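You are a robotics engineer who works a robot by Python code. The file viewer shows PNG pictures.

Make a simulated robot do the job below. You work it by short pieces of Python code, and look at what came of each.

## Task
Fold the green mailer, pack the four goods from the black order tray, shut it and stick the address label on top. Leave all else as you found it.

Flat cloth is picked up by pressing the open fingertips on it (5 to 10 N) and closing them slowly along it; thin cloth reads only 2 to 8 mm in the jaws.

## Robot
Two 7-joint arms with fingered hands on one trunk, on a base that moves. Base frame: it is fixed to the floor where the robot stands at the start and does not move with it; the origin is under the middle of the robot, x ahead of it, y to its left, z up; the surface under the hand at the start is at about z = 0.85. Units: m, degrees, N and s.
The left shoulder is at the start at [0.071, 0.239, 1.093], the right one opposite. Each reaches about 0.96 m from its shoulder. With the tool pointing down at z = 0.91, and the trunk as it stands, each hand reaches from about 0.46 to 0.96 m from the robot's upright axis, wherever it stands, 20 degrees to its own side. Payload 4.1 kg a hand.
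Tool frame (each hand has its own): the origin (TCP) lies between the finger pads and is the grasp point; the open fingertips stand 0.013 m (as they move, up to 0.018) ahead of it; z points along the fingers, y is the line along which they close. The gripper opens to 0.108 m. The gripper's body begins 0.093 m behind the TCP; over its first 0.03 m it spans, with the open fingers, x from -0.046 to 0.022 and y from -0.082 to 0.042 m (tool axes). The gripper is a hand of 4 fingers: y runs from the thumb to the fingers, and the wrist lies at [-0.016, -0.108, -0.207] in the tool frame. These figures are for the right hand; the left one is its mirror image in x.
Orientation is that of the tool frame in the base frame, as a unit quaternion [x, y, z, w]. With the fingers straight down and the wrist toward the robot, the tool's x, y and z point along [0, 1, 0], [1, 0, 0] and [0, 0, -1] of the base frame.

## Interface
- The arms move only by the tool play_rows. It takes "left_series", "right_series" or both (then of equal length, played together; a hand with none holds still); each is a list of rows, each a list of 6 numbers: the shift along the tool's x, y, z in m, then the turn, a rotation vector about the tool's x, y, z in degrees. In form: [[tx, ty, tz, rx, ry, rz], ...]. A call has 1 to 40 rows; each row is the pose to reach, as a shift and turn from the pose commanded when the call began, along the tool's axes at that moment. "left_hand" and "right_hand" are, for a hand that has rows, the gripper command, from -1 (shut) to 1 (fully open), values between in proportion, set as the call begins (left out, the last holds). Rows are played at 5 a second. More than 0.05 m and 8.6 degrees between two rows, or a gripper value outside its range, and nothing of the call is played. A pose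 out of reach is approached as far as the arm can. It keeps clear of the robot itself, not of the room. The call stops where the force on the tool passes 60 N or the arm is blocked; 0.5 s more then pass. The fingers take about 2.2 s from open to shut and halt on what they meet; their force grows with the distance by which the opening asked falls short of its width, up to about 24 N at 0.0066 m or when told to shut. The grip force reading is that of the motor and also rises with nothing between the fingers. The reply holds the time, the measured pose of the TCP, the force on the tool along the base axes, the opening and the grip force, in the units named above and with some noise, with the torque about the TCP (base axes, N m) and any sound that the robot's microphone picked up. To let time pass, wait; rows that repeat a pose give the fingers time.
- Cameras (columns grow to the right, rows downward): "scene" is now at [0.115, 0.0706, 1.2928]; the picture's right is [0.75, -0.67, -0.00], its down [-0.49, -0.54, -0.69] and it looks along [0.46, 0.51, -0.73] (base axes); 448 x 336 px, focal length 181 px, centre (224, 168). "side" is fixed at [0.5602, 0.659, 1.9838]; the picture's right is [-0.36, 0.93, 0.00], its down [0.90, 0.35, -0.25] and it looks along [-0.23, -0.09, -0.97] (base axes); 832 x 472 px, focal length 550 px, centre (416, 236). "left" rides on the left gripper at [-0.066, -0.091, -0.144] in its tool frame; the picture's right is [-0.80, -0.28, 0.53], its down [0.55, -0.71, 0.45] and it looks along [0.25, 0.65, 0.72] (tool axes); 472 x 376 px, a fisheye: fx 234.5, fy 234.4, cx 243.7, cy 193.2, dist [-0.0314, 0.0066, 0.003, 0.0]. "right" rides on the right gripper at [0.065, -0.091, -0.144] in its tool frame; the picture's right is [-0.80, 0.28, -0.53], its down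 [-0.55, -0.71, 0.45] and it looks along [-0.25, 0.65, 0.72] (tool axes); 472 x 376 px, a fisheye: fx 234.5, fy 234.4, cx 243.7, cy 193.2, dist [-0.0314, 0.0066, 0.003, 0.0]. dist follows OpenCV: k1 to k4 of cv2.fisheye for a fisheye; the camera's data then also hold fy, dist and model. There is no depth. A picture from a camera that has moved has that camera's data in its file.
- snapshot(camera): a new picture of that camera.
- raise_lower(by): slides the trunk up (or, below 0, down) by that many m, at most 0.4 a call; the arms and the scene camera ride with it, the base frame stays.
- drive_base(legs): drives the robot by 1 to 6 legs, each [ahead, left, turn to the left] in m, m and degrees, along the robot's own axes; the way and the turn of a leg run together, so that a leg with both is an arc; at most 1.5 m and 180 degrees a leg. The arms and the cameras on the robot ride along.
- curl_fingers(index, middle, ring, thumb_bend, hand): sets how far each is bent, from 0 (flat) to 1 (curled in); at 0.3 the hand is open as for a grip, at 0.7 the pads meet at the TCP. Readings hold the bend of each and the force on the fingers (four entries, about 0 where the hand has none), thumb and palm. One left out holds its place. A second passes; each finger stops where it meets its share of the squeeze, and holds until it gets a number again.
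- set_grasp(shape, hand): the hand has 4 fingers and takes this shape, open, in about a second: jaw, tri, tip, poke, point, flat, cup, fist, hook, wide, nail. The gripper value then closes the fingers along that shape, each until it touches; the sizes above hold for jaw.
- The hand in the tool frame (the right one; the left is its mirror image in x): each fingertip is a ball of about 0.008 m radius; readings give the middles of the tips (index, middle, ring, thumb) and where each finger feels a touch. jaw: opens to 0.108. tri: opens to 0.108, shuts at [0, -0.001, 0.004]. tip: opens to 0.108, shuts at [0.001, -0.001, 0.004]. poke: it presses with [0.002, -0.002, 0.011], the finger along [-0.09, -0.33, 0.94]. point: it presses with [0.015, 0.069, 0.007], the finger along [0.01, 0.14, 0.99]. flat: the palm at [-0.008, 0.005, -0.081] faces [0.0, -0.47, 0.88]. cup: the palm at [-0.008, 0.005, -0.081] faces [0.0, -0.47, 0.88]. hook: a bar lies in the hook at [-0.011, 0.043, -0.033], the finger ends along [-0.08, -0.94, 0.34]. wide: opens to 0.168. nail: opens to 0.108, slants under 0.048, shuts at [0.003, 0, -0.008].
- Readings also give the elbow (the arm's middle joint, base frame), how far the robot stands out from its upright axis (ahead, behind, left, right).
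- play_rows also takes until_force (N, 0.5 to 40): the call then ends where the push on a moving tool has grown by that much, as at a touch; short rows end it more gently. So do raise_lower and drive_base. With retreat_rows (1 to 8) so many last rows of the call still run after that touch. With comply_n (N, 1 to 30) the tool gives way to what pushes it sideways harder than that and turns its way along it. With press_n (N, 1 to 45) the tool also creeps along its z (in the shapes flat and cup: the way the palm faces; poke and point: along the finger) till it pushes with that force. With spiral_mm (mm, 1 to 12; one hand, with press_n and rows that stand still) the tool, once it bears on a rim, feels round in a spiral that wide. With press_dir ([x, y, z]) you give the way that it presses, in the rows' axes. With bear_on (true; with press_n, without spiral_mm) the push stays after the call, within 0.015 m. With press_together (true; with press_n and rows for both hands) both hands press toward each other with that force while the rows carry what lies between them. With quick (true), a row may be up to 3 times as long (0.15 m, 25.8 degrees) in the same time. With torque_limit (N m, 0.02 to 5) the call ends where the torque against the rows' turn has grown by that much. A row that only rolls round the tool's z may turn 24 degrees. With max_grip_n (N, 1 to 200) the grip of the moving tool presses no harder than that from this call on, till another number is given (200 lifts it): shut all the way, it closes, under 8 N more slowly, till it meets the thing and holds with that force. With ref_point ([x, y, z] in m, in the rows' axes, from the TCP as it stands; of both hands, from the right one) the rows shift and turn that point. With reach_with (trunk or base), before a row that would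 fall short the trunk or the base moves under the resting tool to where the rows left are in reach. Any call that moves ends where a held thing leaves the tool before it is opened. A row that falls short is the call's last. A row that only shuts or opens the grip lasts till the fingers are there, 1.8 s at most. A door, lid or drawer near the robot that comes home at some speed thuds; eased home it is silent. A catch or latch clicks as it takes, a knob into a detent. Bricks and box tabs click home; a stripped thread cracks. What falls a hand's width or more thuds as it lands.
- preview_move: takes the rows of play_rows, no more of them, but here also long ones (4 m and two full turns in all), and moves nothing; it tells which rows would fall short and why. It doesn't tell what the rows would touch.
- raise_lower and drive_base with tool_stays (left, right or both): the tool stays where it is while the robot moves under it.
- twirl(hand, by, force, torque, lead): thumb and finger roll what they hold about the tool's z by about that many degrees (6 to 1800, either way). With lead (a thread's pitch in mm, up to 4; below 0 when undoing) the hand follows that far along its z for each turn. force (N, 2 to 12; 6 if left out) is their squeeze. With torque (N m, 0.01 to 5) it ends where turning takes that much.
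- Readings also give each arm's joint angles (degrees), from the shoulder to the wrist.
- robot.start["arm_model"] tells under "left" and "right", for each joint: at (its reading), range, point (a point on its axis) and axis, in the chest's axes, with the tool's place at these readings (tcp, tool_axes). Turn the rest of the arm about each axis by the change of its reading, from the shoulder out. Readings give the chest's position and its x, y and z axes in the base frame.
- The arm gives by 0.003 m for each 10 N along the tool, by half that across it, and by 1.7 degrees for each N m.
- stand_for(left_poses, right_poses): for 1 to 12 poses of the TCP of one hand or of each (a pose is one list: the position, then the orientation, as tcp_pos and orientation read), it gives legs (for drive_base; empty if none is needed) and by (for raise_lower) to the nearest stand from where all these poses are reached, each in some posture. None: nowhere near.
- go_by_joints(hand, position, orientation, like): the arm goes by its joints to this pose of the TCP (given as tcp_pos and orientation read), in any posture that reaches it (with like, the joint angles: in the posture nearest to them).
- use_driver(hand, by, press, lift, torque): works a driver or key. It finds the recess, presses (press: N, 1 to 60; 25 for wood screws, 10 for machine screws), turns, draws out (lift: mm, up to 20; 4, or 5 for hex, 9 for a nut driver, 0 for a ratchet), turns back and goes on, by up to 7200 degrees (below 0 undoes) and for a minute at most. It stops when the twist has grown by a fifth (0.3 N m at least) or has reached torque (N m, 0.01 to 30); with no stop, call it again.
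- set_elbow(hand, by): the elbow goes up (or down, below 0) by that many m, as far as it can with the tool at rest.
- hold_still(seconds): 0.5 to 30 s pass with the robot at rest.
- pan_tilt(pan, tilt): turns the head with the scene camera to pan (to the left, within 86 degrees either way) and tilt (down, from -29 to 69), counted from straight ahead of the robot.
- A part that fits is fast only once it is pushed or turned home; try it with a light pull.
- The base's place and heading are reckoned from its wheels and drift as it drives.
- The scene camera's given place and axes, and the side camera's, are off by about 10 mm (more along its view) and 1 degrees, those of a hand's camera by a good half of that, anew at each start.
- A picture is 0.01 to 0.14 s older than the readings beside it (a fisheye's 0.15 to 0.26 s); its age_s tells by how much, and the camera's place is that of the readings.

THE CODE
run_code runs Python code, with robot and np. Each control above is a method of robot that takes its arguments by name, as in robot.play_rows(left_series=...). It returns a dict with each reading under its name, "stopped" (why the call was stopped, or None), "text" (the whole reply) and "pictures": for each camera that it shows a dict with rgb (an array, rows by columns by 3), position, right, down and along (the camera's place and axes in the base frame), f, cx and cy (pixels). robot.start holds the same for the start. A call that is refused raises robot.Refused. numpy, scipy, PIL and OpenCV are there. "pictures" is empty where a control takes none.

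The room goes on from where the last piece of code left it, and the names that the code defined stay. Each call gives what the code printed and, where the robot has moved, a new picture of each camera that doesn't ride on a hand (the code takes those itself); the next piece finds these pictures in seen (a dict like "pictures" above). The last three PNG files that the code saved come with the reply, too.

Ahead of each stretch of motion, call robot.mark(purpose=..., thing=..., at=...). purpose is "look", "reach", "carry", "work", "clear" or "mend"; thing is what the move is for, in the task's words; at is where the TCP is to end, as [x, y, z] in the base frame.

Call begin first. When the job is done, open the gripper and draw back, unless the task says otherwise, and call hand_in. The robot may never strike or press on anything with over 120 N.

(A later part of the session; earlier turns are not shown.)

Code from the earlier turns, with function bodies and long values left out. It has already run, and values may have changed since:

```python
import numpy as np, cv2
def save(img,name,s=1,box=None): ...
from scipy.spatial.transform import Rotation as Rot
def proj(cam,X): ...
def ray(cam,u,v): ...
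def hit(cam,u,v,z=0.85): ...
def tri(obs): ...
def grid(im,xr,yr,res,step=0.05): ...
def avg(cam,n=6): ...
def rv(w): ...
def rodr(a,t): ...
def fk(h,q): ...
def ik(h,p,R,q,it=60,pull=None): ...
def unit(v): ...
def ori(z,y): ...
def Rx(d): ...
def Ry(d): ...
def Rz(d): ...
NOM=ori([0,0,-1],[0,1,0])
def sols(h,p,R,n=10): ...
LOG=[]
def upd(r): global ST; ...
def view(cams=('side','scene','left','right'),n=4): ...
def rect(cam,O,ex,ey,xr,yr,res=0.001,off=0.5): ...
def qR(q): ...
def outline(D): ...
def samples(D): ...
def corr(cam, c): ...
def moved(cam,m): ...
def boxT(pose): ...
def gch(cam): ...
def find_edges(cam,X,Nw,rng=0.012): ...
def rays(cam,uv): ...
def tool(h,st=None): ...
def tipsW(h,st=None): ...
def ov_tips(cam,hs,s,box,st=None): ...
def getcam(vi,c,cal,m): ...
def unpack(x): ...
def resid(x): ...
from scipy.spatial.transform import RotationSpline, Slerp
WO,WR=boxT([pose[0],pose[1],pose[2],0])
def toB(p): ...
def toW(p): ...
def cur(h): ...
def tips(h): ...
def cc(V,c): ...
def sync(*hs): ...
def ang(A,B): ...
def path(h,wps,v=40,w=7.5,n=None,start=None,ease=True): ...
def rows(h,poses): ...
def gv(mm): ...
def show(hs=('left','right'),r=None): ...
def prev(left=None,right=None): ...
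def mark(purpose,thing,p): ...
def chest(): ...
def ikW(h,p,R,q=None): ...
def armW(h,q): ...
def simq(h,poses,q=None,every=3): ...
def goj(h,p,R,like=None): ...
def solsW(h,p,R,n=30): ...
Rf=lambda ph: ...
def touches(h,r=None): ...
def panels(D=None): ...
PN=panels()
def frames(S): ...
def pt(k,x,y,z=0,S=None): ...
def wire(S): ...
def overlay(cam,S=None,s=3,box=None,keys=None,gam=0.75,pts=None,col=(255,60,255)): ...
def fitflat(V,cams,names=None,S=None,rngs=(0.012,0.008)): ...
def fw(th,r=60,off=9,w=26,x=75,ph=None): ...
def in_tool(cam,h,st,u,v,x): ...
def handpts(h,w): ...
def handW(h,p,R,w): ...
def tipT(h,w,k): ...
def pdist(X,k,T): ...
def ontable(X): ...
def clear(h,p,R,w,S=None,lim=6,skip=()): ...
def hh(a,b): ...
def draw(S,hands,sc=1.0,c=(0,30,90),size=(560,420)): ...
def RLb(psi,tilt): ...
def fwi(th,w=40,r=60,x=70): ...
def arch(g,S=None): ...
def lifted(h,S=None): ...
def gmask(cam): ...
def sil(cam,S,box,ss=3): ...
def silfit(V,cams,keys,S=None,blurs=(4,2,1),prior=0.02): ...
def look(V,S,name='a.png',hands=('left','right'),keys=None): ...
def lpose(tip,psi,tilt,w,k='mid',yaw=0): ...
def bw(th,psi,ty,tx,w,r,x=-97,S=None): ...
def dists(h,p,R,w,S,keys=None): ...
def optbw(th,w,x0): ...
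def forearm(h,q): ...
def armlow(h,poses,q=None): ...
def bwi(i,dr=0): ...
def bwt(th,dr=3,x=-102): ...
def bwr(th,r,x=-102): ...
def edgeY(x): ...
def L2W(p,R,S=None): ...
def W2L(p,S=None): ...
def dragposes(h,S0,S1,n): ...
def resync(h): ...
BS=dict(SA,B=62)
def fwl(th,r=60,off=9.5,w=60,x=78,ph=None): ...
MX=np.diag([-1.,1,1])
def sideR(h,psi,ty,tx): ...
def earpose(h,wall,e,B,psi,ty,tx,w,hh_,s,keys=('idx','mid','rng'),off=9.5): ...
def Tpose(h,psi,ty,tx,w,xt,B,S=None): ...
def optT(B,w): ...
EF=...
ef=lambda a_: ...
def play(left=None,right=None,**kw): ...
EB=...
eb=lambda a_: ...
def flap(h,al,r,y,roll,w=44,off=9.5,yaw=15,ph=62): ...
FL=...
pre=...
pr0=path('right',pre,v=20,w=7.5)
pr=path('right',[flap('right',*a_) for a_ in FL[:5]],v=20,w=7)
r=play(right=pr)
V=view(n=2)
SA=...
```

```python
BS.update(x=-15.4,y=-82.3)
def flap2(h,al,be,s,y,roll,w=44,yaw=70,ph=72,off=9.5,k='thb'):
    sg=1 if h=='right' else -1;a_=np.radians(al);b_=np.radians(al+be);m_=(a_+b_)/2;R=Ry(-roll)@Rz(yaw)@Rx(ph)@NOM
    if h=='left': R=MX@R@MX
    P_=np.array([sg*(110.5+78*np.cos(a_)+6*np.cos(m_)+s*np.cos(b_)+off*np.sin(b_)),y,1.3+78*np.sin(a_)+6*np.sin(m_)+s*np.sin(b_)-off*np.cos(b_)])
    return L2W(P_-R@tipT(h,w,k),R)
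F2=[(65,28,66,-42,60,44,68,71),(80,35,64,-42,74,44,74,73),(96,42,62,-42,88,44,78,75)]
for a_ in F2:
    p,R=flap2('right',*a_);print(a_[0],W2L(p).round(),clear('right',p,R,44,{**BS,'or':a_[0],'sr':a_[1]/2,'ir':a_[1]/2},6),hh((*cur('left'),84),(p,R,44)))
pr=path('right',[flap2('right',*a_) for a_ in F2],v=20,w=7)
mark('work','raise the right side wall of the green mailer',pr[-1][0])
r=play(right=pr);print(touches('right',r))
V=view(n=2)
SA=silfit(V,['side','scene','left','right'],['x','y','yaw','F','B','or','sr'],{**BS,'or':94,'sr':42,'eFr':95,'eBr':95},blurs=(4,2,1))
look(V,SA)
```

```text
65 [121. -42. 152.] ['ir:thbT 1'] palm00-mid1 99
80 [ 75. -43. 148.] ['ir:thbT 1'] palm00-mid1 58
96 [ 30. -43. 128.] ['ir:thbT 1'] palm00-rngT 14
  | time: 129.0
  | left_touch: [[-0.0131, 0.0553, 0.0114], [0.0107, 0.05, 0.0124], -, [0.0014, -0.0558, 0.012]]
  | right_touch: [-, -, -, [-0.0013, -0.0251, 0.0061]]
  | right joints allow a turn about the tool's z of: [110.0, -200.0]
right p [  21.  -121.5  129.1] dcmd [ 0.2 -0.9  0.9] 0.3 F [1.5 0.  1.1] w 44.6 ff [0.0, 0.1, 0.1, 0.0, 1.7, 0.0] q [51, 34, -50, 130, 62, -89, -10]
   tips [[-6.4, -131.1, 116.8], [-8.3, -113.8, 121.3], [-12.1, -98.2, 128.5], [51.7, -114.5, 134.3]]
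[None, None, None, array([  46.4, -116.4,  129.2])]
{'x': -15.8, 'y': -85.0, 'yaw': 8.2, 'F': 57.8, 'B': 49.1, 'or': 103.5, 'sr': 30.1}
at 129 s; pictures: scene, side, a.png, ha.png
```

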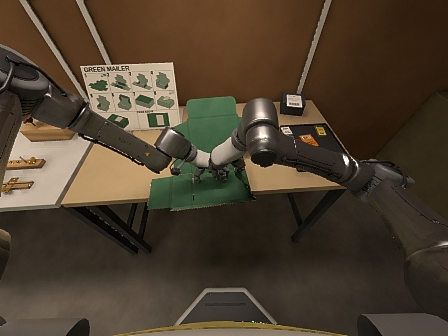

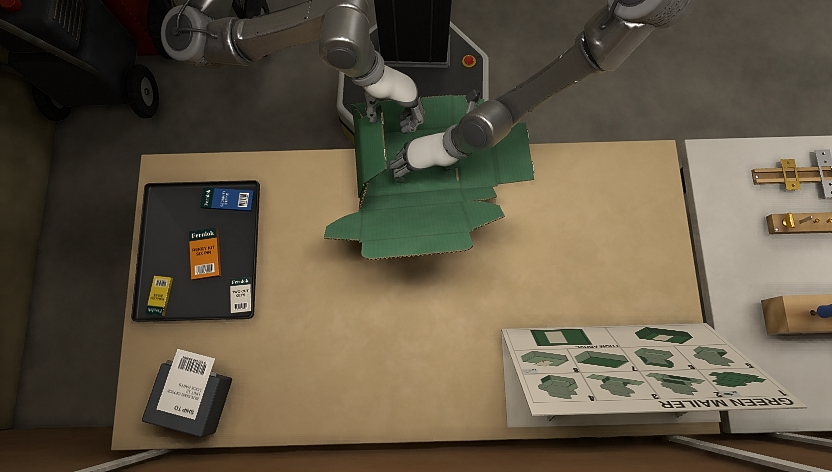

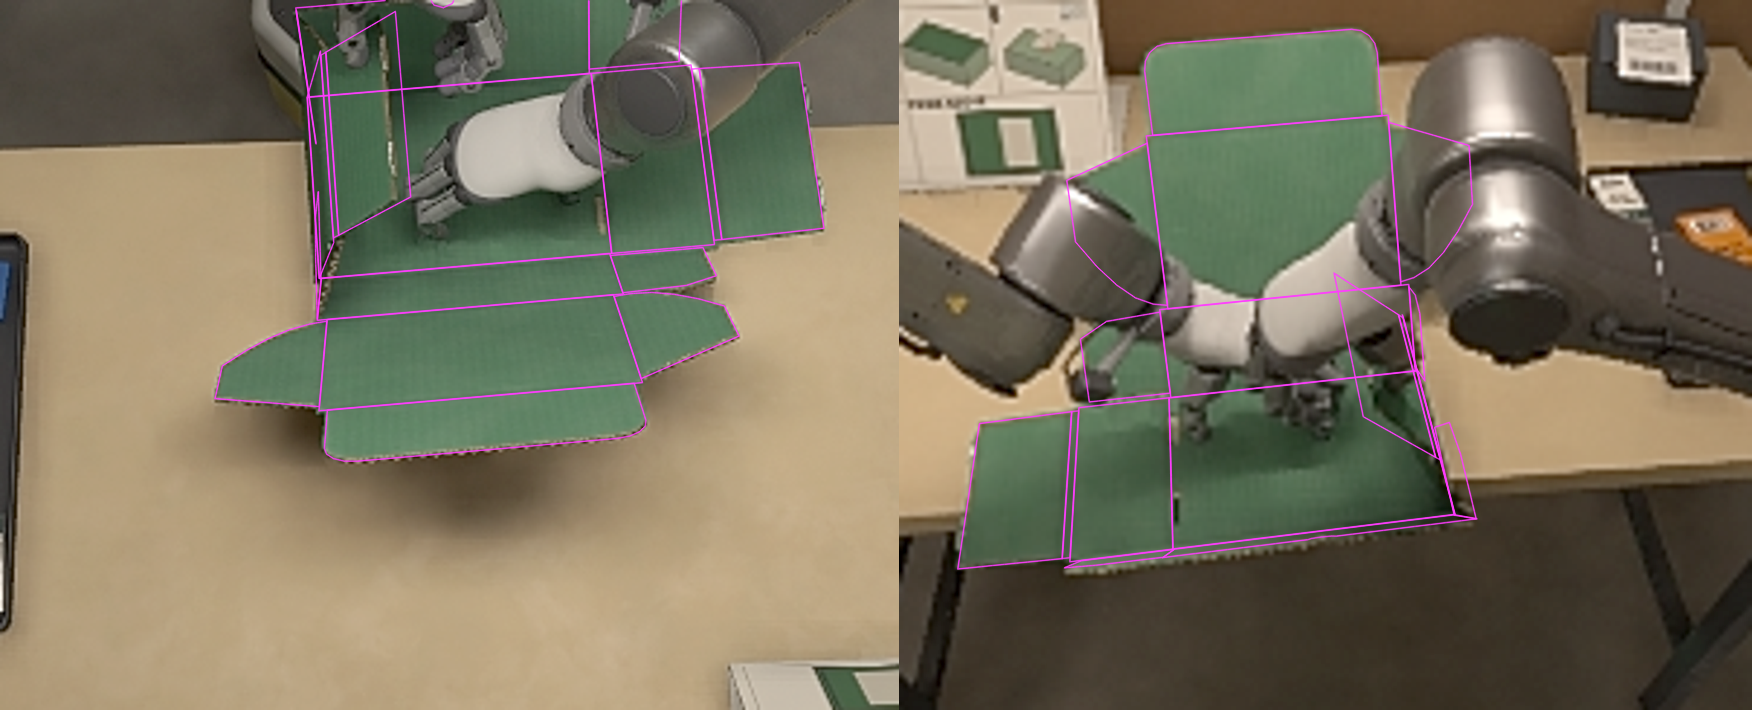

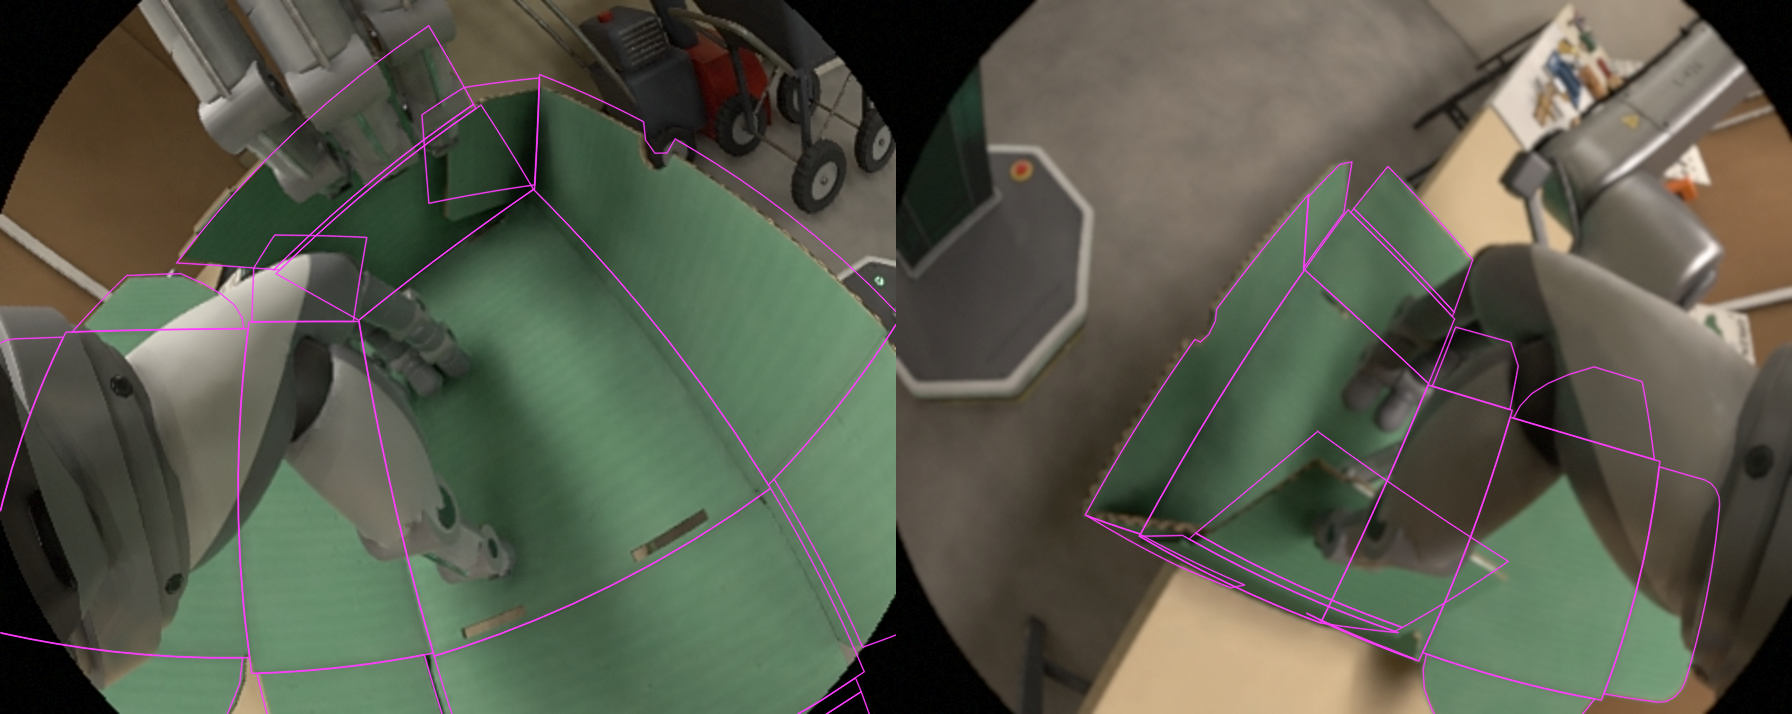

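```python
import inspect
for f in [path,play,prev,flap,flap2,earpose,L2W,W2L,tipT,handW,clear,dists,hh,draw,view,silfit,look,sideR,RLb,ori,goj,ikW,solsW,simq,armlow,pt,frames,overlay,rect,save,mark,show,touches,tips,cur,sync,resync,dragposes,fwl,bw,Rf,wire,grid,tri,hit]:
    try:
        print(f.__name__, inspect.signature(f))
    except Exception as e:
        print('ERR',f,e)
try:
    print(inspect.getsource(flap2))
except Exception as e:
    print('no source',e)
print(BS); print(SA)
print(EB);print(EF);print(eb);print(ef);print(FL)
print(PN)
V=view(['scene','side','left','right'],1)
```

```text
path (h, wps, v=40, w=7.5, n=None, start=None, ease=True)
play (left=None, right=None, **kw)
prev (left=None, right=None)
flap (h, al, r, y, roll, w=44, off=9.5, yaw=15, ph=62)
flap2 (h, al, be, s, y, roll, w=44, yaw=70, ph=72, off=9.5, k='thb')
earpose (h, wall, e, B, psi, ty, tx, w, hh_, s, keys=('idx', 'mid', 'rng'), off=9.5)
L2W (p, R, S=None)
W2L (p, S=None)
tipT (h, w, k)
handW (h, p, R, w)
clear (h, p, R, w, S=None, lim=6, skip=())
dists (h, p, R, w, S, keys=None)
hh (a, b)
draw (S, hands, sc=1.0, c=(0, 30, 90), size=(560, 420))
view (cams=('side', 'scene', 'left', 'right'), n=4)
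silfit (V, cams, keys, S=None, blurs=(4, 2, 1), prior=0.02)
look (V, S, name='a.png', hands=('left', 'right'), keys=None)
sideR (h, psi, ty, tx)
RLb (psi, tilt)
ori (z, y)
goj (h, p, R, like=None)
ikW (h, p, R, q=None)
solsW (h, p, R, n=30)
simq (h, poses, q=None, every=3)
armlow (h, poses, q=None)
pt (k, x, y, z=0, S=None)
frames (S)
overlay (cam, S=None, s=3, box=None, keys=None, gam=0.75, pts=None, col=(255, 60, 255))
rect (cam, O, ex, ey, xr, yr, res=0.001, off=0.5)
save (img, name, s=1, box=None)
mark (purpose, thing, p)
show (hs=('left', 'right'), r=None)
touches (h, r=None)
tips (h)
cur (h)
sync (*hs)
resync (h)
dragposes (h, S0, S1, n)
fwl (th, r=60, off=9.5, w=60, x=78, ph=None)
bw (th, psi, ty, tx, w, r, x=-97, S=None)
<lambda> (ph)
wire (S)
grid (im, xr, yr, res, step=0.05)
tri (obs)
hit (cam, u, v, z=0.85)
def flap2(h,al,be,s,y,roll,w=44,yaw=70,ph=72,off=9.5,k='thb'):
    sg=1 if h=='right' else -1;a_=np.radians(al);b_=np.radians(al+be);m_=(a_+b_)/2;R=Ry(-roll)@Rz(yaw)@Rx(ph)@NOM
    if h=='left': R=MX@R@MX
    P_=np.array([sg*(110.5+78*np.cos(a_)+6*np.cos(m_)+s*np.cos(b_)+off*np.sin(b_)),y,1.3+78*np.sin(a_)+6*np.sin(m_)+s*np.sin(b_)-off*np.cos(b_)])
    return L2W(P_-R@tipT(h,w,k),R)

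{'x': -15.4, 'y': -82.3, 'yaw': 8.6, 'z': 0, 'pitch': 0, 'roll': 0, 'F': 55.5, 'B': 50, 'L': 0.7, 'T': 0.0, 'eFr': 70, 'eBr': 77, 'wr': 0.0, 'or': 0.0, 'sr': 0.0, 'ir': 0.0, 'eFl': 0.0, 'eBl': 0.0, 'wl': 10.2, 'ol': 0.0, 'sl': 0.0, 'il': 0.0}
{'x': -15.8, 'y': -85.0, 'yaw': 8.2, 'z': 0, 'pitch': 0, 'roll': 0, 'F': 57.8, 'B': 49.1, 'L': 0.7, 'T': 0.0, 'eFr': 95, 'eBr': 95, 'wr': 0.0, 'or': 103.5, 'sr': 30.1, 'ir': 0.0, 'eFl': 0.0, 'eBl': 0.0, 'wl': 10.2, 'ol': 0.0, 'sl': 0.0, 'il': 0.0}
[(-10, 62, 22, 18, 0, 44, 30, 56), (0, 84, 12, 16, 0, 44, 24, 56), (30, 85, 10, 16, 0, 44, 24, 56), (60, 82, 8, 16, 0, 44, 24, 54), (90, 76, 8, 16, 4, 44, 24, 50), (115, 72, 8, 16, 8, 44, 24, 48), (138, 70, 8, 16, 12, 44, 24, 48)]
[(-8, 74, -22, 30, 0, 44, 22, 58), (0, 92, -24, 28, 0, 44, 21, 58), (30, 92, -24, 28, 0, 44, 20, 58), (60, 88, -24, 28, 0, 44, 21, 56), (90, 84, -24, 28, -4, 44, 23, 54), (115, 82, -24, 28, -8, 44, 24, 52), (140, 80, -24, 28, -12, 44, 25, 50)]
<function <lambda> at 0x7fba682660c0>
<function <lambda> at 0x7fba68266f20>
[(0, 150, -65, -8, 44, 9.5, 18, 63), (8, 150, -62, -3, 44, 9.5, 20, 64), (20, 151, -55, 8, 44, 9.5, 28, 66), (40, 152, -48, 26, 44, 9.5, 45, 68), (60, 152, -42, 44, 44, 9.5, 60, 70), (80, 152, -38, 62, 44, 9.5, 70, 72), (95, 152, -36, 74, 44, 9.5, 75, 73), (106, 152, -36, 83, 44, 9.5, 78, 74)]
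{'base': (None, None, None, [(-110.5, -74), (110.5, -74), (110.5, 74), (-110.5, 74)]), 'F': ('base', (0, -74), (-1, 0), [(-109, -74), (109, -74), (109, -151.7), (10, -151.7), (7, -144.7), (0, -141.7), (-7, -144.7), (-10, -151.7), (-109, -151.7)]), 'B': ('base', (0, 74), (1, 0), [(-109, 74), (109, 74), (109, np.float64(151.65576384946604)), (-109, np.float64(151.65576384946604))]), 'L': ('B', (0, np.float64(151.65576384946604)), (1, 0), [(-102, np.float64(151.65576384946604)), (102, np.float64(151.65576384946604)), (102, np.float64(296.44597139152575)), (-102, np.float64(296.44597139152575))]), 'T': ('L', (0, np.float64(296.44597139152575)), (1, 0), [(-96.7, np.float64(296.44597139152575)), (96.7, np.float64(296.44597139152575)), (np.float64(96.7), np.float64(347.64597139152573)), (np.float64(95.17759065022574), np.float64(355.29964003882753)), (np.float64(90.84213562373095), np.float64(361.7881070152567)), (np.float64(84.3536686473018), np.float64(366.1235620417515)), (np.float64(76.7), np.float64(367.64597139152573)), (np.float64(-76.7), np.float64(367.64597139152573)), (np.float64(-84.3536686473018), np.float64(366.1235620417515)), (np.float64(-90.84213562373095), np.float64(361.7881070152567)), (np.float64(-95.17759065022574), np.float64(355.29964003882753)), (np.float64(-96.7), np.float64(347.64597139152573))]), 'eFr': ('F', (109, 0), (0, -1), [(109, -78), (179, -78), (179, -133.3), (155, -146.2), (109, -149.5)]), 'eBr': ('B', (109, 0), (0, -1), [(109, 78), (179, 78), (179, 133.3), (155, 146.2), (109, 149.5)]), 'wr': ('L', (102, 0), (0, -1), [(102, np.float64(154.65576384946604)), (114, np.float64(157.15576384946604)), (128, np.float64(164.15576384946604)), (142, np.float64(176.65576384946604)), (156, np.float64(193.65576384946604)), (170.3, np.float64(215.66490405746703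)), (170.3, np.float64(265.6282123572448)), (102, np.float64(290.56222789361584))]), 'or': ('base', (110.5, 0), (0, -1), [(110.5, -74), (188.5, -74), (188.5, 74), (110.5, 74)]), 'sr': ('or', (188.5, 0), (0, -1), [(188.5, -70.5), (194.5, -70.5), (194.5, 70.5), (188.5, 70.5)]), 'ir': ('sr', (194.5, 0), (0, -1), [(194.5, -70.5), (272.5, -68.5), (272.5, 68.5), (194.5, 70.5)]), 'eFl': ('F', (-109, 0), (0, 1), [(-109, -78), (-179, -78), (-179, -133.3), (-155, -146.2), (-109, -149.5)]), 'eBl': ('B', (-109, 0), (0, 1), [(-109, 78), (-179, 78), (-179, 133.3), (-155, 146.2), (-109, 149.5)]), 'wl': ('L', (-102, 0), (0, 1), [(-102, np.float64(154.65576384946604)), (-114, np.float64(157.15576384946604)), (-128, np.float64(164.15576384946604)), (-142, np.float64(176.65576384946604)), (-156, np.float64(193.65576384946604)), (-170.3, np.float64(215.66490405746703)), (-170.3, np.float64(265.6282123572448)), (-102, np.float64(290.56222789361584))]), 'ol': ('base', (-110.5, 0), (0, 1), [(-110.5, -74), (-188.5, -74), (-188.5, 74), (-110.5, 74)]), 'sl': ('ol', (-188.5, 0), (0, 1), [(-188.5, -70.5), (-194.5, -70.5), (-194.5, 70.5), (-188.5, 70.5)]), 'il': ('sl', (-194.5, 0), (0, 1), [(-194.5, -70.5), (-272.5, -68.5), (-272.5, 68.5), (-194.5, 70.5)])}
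at 129 s; pictures: none, as the robot has not moved
```

```python
print(NOM,MX)
look(V,SA)
```

```text
[[-1.  0.  0.]
 [ 0.  1.  0.]
 [ 0.  0. -1.]] [[-1.  0.  0.]
 [ 0.  1.  0.]
 [ 0.  0.  1.]]
at 129 s; pictures: a.png, ha.png
```

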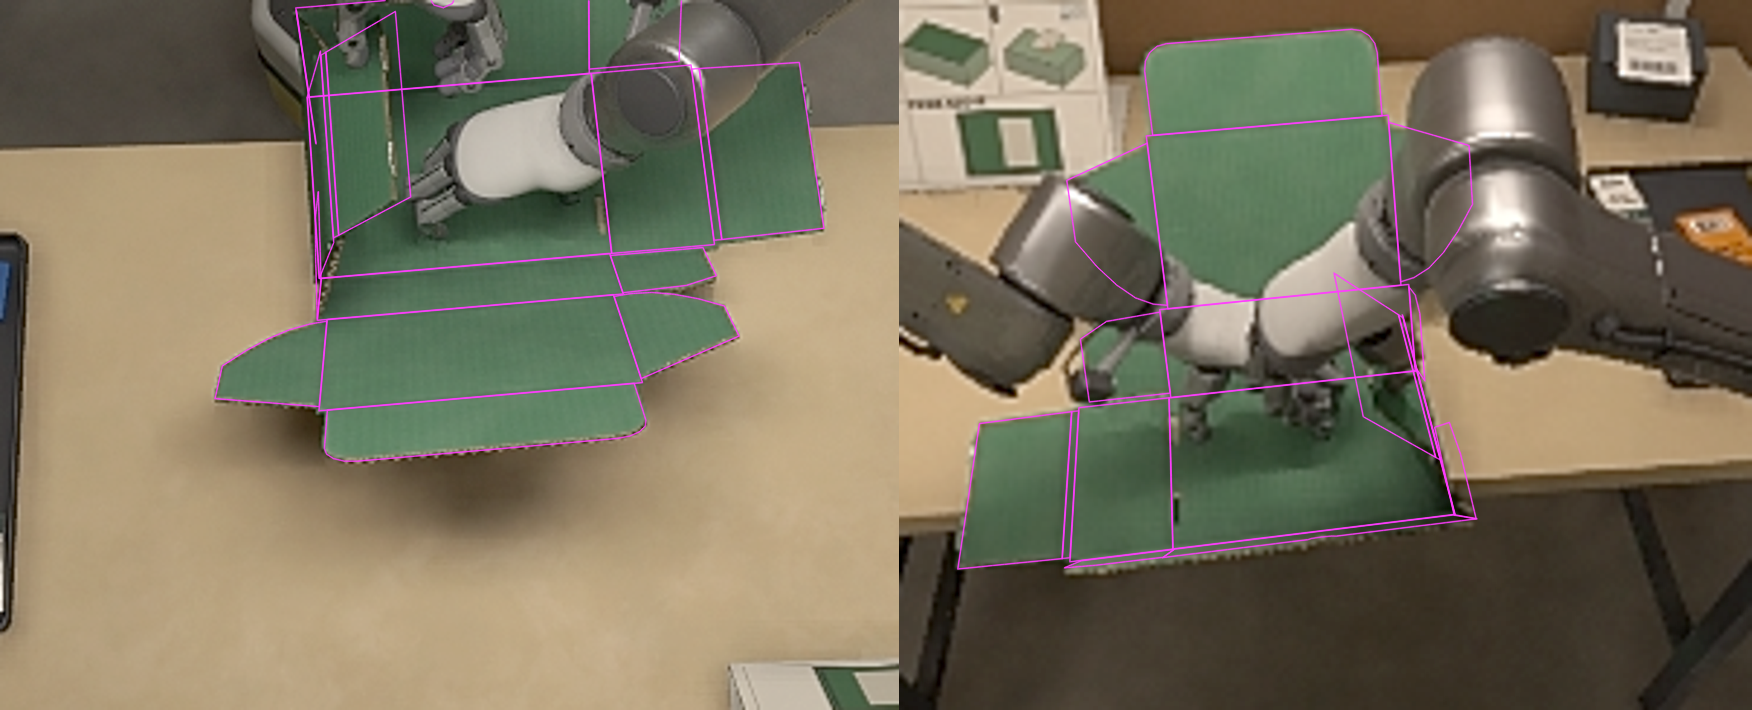

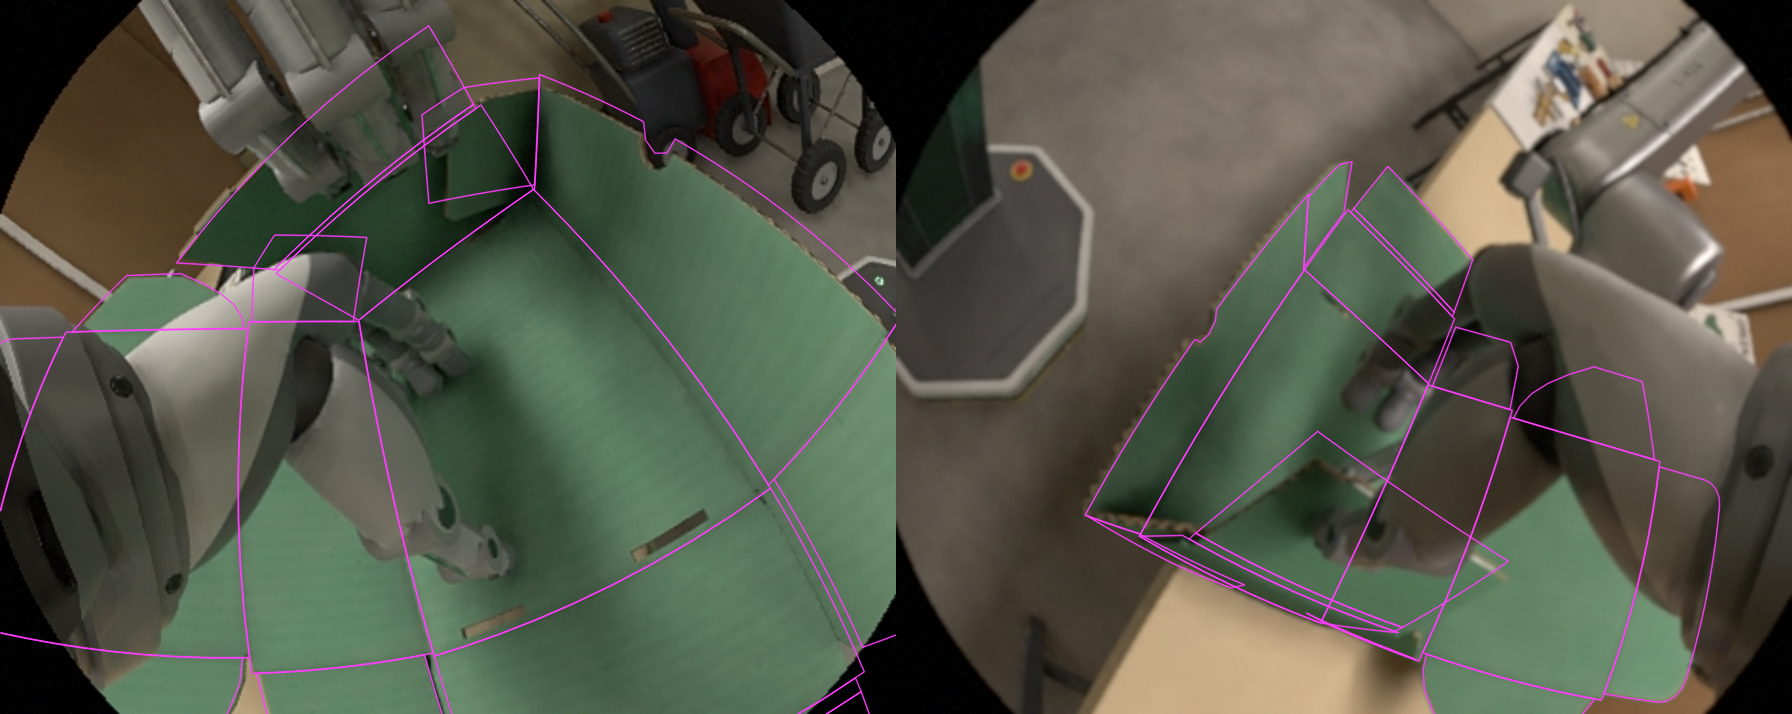

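```python
show()
```

```text
left p [-50.7 -66.8  12.6] dcmd [1.2 0.8 6. ] 0.3 F [-1.3 -0.2 17.5] w 85.8 ff [7.9, 6.1, 0.1, 0.1, 3.5, 0.1] q [93, 44, -130, 106, 28, 3, 54]
   tips [[0.4, -68.3, 7.0], [-3.5, -50.0, 10.2], [-4.8, -31.9, 12.8], [-99.6, -68.3, 9.4]]
right p [  21.  -121.5  129.1] dcmd [0. 0. 0.] 0.0 F [1.5 0.  1.1] w 44.6 ff [0.0, 0.1, 0.1, 0.0, 1.7, 0.0] q [51, 34, -50, 130, 62, -89, -10]
   tips [[-6.4, -131.1, 116.8], [-8.3, -113.8, 121.3], [-12.1, -98.2, 128.5], [51.7, -114.5, 134.3]]
at 129 s; pictures: none, as the robot has not moved
```

```python
print(len(LOG))
for s in LOG[-16:]:
    o=[round(s['time'],1)] if 'time' in s else [list(s.keys())[:5]]
    for h in('left','right'):
        p=toW(np.array(s[h+'_tcp_pos']));R=Rz(-BS['yaw'])@WR.T@Rot.from_quat(s[h+'_orientation']).as_matrix()
        o.append((W2L(p).round().astype(int).tolist(),'y',R[:,1].round(2).tolist(),'z',R[:,2].round(2).tolist(),np.round(s[h+'_joint angles']).astype(int).tolist()) if h=='right' else W2L(p).round().astype(int).tolist())
    print(o)
```

```text
43
[79.8, [-79, -108, 74], ([266, 63, 12], 'y', [-0.26, 0.97, 0.01], 'z', [0.0, 0.01, -1.0], [16, 44, -31, 123, 31, -73, 28])]
[83.3, [-240, 52, 105], ([265, 64, 13], 'y', [-0.26, 0.97, 0.01], 'z', [0.0, 0.01, -1.0], [16, 44, -31, 123, 31, -73, 28])]
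[86.4, [-240, 51, 106], ([233, -21, 13], 'y', [0.19, 0.98, 0.01], 'z', [0.01, 0.01, -1.0], [7, 33, -36, 136, 2, -94, 51])]
[88.7, [-242, 56, 105], ([231, -16, 12], 'y', [0.19, 0.98, 0.01], 'z', [0.01, 0.01, -1.0], [16, 31, -33, 124, 8, -91, 49])]
[93.3, [-34, 20, 21], ([80, -103, 57], 'y', [0.0, 0.74, 0.67], 'z', [-0.58, 0.55, -0.61], [-18, 22, -32, 133, 10, -21, 25])]
[94.8, [-34, 20, 12], ([79, -105, 57], 'y', [0.0, 0.74, 0.67], 'z', [-0.58, 0.55, -0.61], [-18, 22, -32, 133, 10, -21, 25])]
[97.6, [-33, 20, 13], ([81, 2, 53], 'y', [-0.01, 1.0, -0.01], 'z', [-0.58, -0.01, -0.82], [16, 22, -26, 124, 32, -75, 50])]
[100.5, [-32, 21, 13], ([166, -69, 32], 'y', [0.01, 0.93, 0.37], 'z', [-0.87, 0.19, -0.46], [-2, 50, -26, 122, 91, -15, 5])]
[103.7, [-32, 21, 13], ([82, -16, 49], 'y', [0.18, 0.86, 0.48], 'z', [-0.86, 0.38, -0.34], [-2, 26, -27, 119, 55, -14, 22])]
[106.5, [-32, 21, 13], ([162, 90, 53], 'y', [-0.0, 0.93, -0.37], 'z', [-0.95, -0.12, -0.29], [31, 46, -35, 94, 96, -43, 51])]
[109.8, [-32, 21, 13], ([87, 23, 67], 'y', [-0.19, 0.96, -0.19], 'z', [-0.94, -0.24, -0.24], [25, 43, -34, 104, 99, -40, 39])]
[117.8, [-32, 21, 13], ([87, 22, 67], 'y', [-0.19, 0.96, -0.19], 'z', [-0.94, -0.24, -0.23], [25, 43, -34, 105, 99, -40, 39])]
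[120.2, [-32, 21, 13], ([230, -39, 82], 'y', [-0.0, 0.91, 0.42], 'z', [-0.9, 0.18, -0.39], [-1, 44, -6, 114, 112, -36, -9])]
[123.7, [-32, 21, 13], ([258, -54, 13], 'y', [-0.01, 0.43, 0.9], 'z', [-0.34, 0.85, -0.41], [-17, 13, 8, 116, 112, -30, -82])]
[126.7, [-32, 21, 13], ([169, -39, 143], 'y', [-0.87, 0.18, 0.47], 'z', [-0.34, 0.47, -0.81], [12, 50, -14, 134, 80, -50, -41])]
[129.0, [-33, 21, 13], ([30, -44, 129], 'y', [-0.97, 0.05, -0.22], 'z', [0.23, 0.21, -0.95], [51, 34, -50, 130, 62, -89, -10])]
at 129 s; pictures: none, as the robot has not moved
```

```python
print({h:[j['range'] for j in robot.start['arm_model'][h]['joints']] if 'joints' in robot.start['arm_model'][h] else robot.start['arm_model'][h] for h in('left',)})
S1=dict(BS,**{'or':61,'sr':18,'eFr':75,'eBr':80})
RHr=ori([0,0,-1],[-1,0,0]);RHl=ori([0,0,-1],[1,0,0])
A1=[flap2('right',*a) for a in[(85,30,62,-42,78,44,76,74),(72,20,62,-42,66,44,72,73),(57,14,64,-42,56,44,70,72)]]
A2=[flap2('right',59,16,100,-42,66,44,76,74),L2W([90,-20,190],Ry(-80)@Rz(85)@Rx(82)@NOM),L2W([20,0,120],RHr),L2W([12,0,21],RHr)]
pA=path('right',A1);pB=path('right',A2,start=A1[-1])
print(len(pA),len(pB));q=simq('right',pA+pB)
for p,R in pB[::2]+pB[-1:]: print(W2L(p).round(),clear('right',p,R,60,S1,10))
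print((Ry(-80)@Rz(85)@Rx(82)@NOM).round(2),RHr)
ebl=lambda a_:earpose('left','B',*a_);efl=lambda a_:earpose('left','F',*a_,keys=('thb',))
hold=(*L2W([12,0,12],RHr),64)
for a in EB:
    p,R=ebl(a);S=dict(S1,B=max(a[1],50) if a[0]>=0 else 50,eBl=max(a[0],0));print(a[0],W2L(p).round(),clear('left',p,R,44,S,5),hh((p,R,44),hold),[c for c in clear('right',*hold,S,12) if not c.startswith(('base','table'))])
for a in EF:
    p,R=efl(a);S=dict(S1,B=62,eBl=77,F=a[1] if a[0]>=0 else 56,eFl=max(a[0],0));print(a[0],W2L(p).round(),clear('left',p,R,44,S,5),hh((p,R,44),hold),[c for c in clear('right',*hold,S,12) if not c.startswith(('base','table'))])
```

```text
{'left': {'at': [2.99, 80.43, 33.49, 128.94, 82.63, -94.4, 34.01], 'range': [[-66.0, 170.0], [-23.0, 147.0], [-147.0, 147.0], [2.0, 144.0], [-164.0, 164.0], [-115.0, 115.0], [-172.0, 172.0]], 'point': [[0.0661, 0.163, 0.0009], [0.0672, 0.2366, 0.0012], [0.07, 0.3498, -0.0176], [0.1018, 0.6166, -0.0427], [0.1829, 0.5833, 0.0241], [0.349, 0.5116, 0.1721], [0.3824, 0.5118, 0.1283]], 'axis': [[0.0011, -0.9546, -0.2979], [0.9985, -0.0155, 0.0534], [-0.0241, -0.9863, 0.1631], [0.5927, -0.1455, -0.7921], [-0.611, 0.5595, -0.56], [-0.4443, -0.8279, -0.3423], [-0.6063, -0.0035, 0.7952]], 'slides': [False, False, False, False, False, False, False], 'tcp': [0.4584, 0.4963, -0.0343], 'tool_axes': [[-0.0006, 1.0, 0.0039], [1.0, 0.0006, 0.0056], [0.0056, 0.0039, -1.0]]}}
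6 10
0 [49, 37, -47, 130, 64, -86, -12] elbow [ 411. -238.  218.] 
3 [32, 50, -29, 134, 75, -67, -28] elbow [ 508. -336.  197.] 
6 [29, 54, -23, 131, 85, -65, -34] elbow [ 533. -358.  210.] 
9 [52, 45, -36, 121, 89, -79, -23] elbow [ 452. -241.  259.] 
12 [51, 34, -46, 111, 81, -77, -24] elbow [ 387. -225.  220.] 
15 [46, 31, -51, 106, 75, -72, -30] elbow [ 378. -246.  182.] 
[158. -43. 157.] []
[121. -30. 187.] []
[ 51.  -9. 170.] []
[ 17.   0. 102.] []
[12.  0. 33.] []
[12. -0. 21.] ['base:idxT 7', 'table:idxT 9']
[[-0.02 -1.   -0.03]
 [-1.    0.01  0.09]
 [-0.09  0.04 -1.  ]] [[-0. -1.  0.]
 [-1.  0.  0.]
 [-0.  0. -1.]]
-10 [-163.   89.   53.] ['eBl:idxT -4'] thbT-mid0 108 []
0 [-166.   62.   56.] ['eBl:rngT 1'] thbT-mid0 103 []
30 [-164.   31.   58.] ['eBl:idxT 1'] thbT-mid0 99 []
60 [-149.   12.   61.] ['eBl:idxT 1'] idxT-mid0 85 []
90 [-127.    7.   67.] ['eBl:idxT 1'] idxT-mid0 62 []
115 [-105.   12.   69.] ['eBl:idxT 1'] midT-mid0 44 []
138 [-87.  24.  68.] ['B:mid0 0', 'eBl:mid1 -5'] idxT-rng0 32 []
-8 [-166.  -70.   32.] ['eFl:thbT 1'] idxT-mid0 107 []
0 [-168.  -57.   38.] ['eFl:thbT 1'] idxT-mid0 104 []
30 [-165.  -27.   36.] ['eFl:thbT 1'] idxT-mid0 94 []
60 [-146.   -5.   39.] ['eFl:thbT 1'] idxT-mid0 75 []
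90 [-121.    3.   46.] ['eFl:thbT 1', 'eBl:midT -7'] idxT-mid0 55 []
115 [-100.   -2.   49.] ['eFl:thbT 1', 'eBl:mid1 -8'] idxT-mid0 37 []
140 [-83. -16.  50.] ['F:thb1 5', 'eFl:thb1 -0', 'eBl:rng1 -7'] idxT-mid0 23 []
at 129 s; pictures: none, as the robot has not moved
```

```python
resync('left');pl,Rl=cur('left')
def sh(pose,d,S=None): return (pose[0]+Rz((S or BS)['yaw'])@np.array(d,float),pose[1])
f0=efl(EF[0]);Rm=Slerp([0,1],Rot.from_matrix([Rl,f0[1]]))
print('turn',ang(Rl,f0[1]))
L1=[(pl+[0,0,35],Rl),(L2W([-75,5,95],np.eye(3))[0],Rm(0.15).as_matrix()),(L2W([-165,-45,105],np.eye(3))[0],Rm(0.7).as_matrix()),sh(f0,[-35,-22,18]),sh(f0,[-8,-12,-2]),f0]
pL=path('left',L1);print(len(pL));q=simq('left',pL)
for p,R in pL: print(W2L(p).round(),clear('left',p,R,50,S1,10))
pE=path('left',[efl(a) for a in EF[1:]],start=f0,v=18);q=simq('left',pE,q)
print(armlow('left',pL+pE))
prev(left=pL+pE)
```

```text
turn 95.92575033265656
17
0 [96, 44, -131, 106, 29, 4, 55] elbow [-367. -190.  477.] 
3 [89, 64, -121, 119, 29, 3, 56] elbow [-480. -263.  473.] 
6 [57, 76, -91, 125, 28, -1, 58] elbow [-562. -361.  380.] 
9 [18, 74, -53, 129, 23, -4, 65] elbow [-585. -476.  280.] 
12 [-13, 59, -30, 131, 17, -4, 68] elbow [-547. -611.  187.] 
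15 [-18, 43, -29, 125, 15, -4, 66] elbow [-472. -657.  113.] 
16 [-16, 42, -29, 125, 15, -5, 66] elbow [-469. -647.  107.] 
[-32.  21.  29.] []
[-38.  19.  64.] []
[-64.   9.  90.] []
[-83.   1.  97.] []
[-98.  -5.  99.] []
[-112.  -12.  101.] []
[-124.  -18.  103.] []
[-136.  -24.  104.] []
[-147.  -31.  105.] []
[-157.  -38.  105.] []
[-167.  -47.  105.] []
[-179.  -61.   97.] []
[-191.  -77.   82.] []
[-199.  -89.   63.] []
[-195.  -91.   42.] []
[-172.  -80.   30.] []
[-166.  -70.   32.] ['eFl:thbT 4']
0 [-15, 43, -29, 124, 16, -3, 66] elbow [-473. -639.  109.] 
3 [-8, 42, -31, 118, 18, -3, 67] elbow [-472. -590.   99.] 
6 [-7, 29, -29, 117, 12, -8, 63] elbow [-400. -590.   52.] 
9 [-12, 17, -27, 118, 5, -8, 59] elbow [-325. -623.   27.] 
[162, 189, 203, 199, 192, 185, 180, 177, 176, 178, 185, 195, 208, 221, 222, 208, 199, 190, 172, 155, 141, 132, 130, 135, 143, 153, 157]
every row is in reach
left fingertips at the last pose, as now bent (base frame): [[0.126, 0.558, 0.93], [0.126, 0.569, 0.916], [0.127, 0.583, 0.902], [0.059, 0.514, 0.87]]
at 129 s; pictures: scene, side
```

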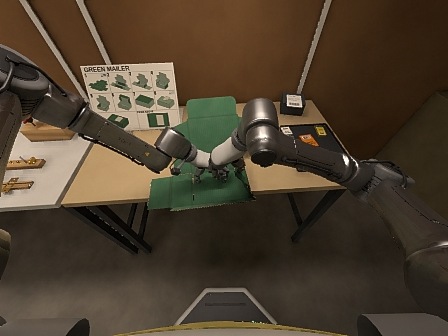

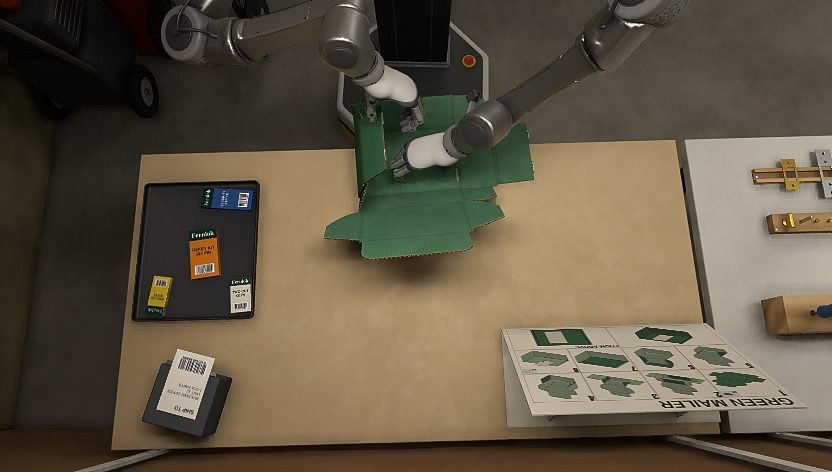

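```python
mark('clear','right side flap of the green mailer',A1[-1][0])
r=play(right=path('right',A1,v=30))
V=view(['side','scene','left','right'],3)
S1=silfit(V,['side','scene'],['x','y','yaw','F','B','or','sr'],dict(BS,**{'or':65,'sr':15,'eFr':80,'eBr':80}))
look(V,S1)
```

```text
| time: 130.6
  | left_touch: [[-0.0133, 0.055, 0.0114], [0.0112, 0.0488, 0.0122], -, [0.0021, -0.0568, 0.0126]]
  | right joints allow a turn about the tool's z of: [130.0, -200.0]
right p [ 147.1 -101.1  138.3] dcmd [ 0.9 -0.8 -1.6] 0.5 F [ 0.7  0.2 -0.3] w 45.1 ff [0.0, 0.1, 0.0, 0.0, 0.1, 0.0] q [23, 53, -21, 132, 84, -61, -38]
   tips [[116.6, -108.8, 141.4], [118.5, -91.7, 146.7], [119.9, -76.4, 155.3], [175.0, -96.5, 127.1]]
{'x': -15.7, 'y': -82.0, 'yaw': 8.4, 'F': 54.7, 'B': 50.0, 'or': 60.4, 'sr': 7.4}
at 131 s; pictures: scene, side, a.png, ha.png
```

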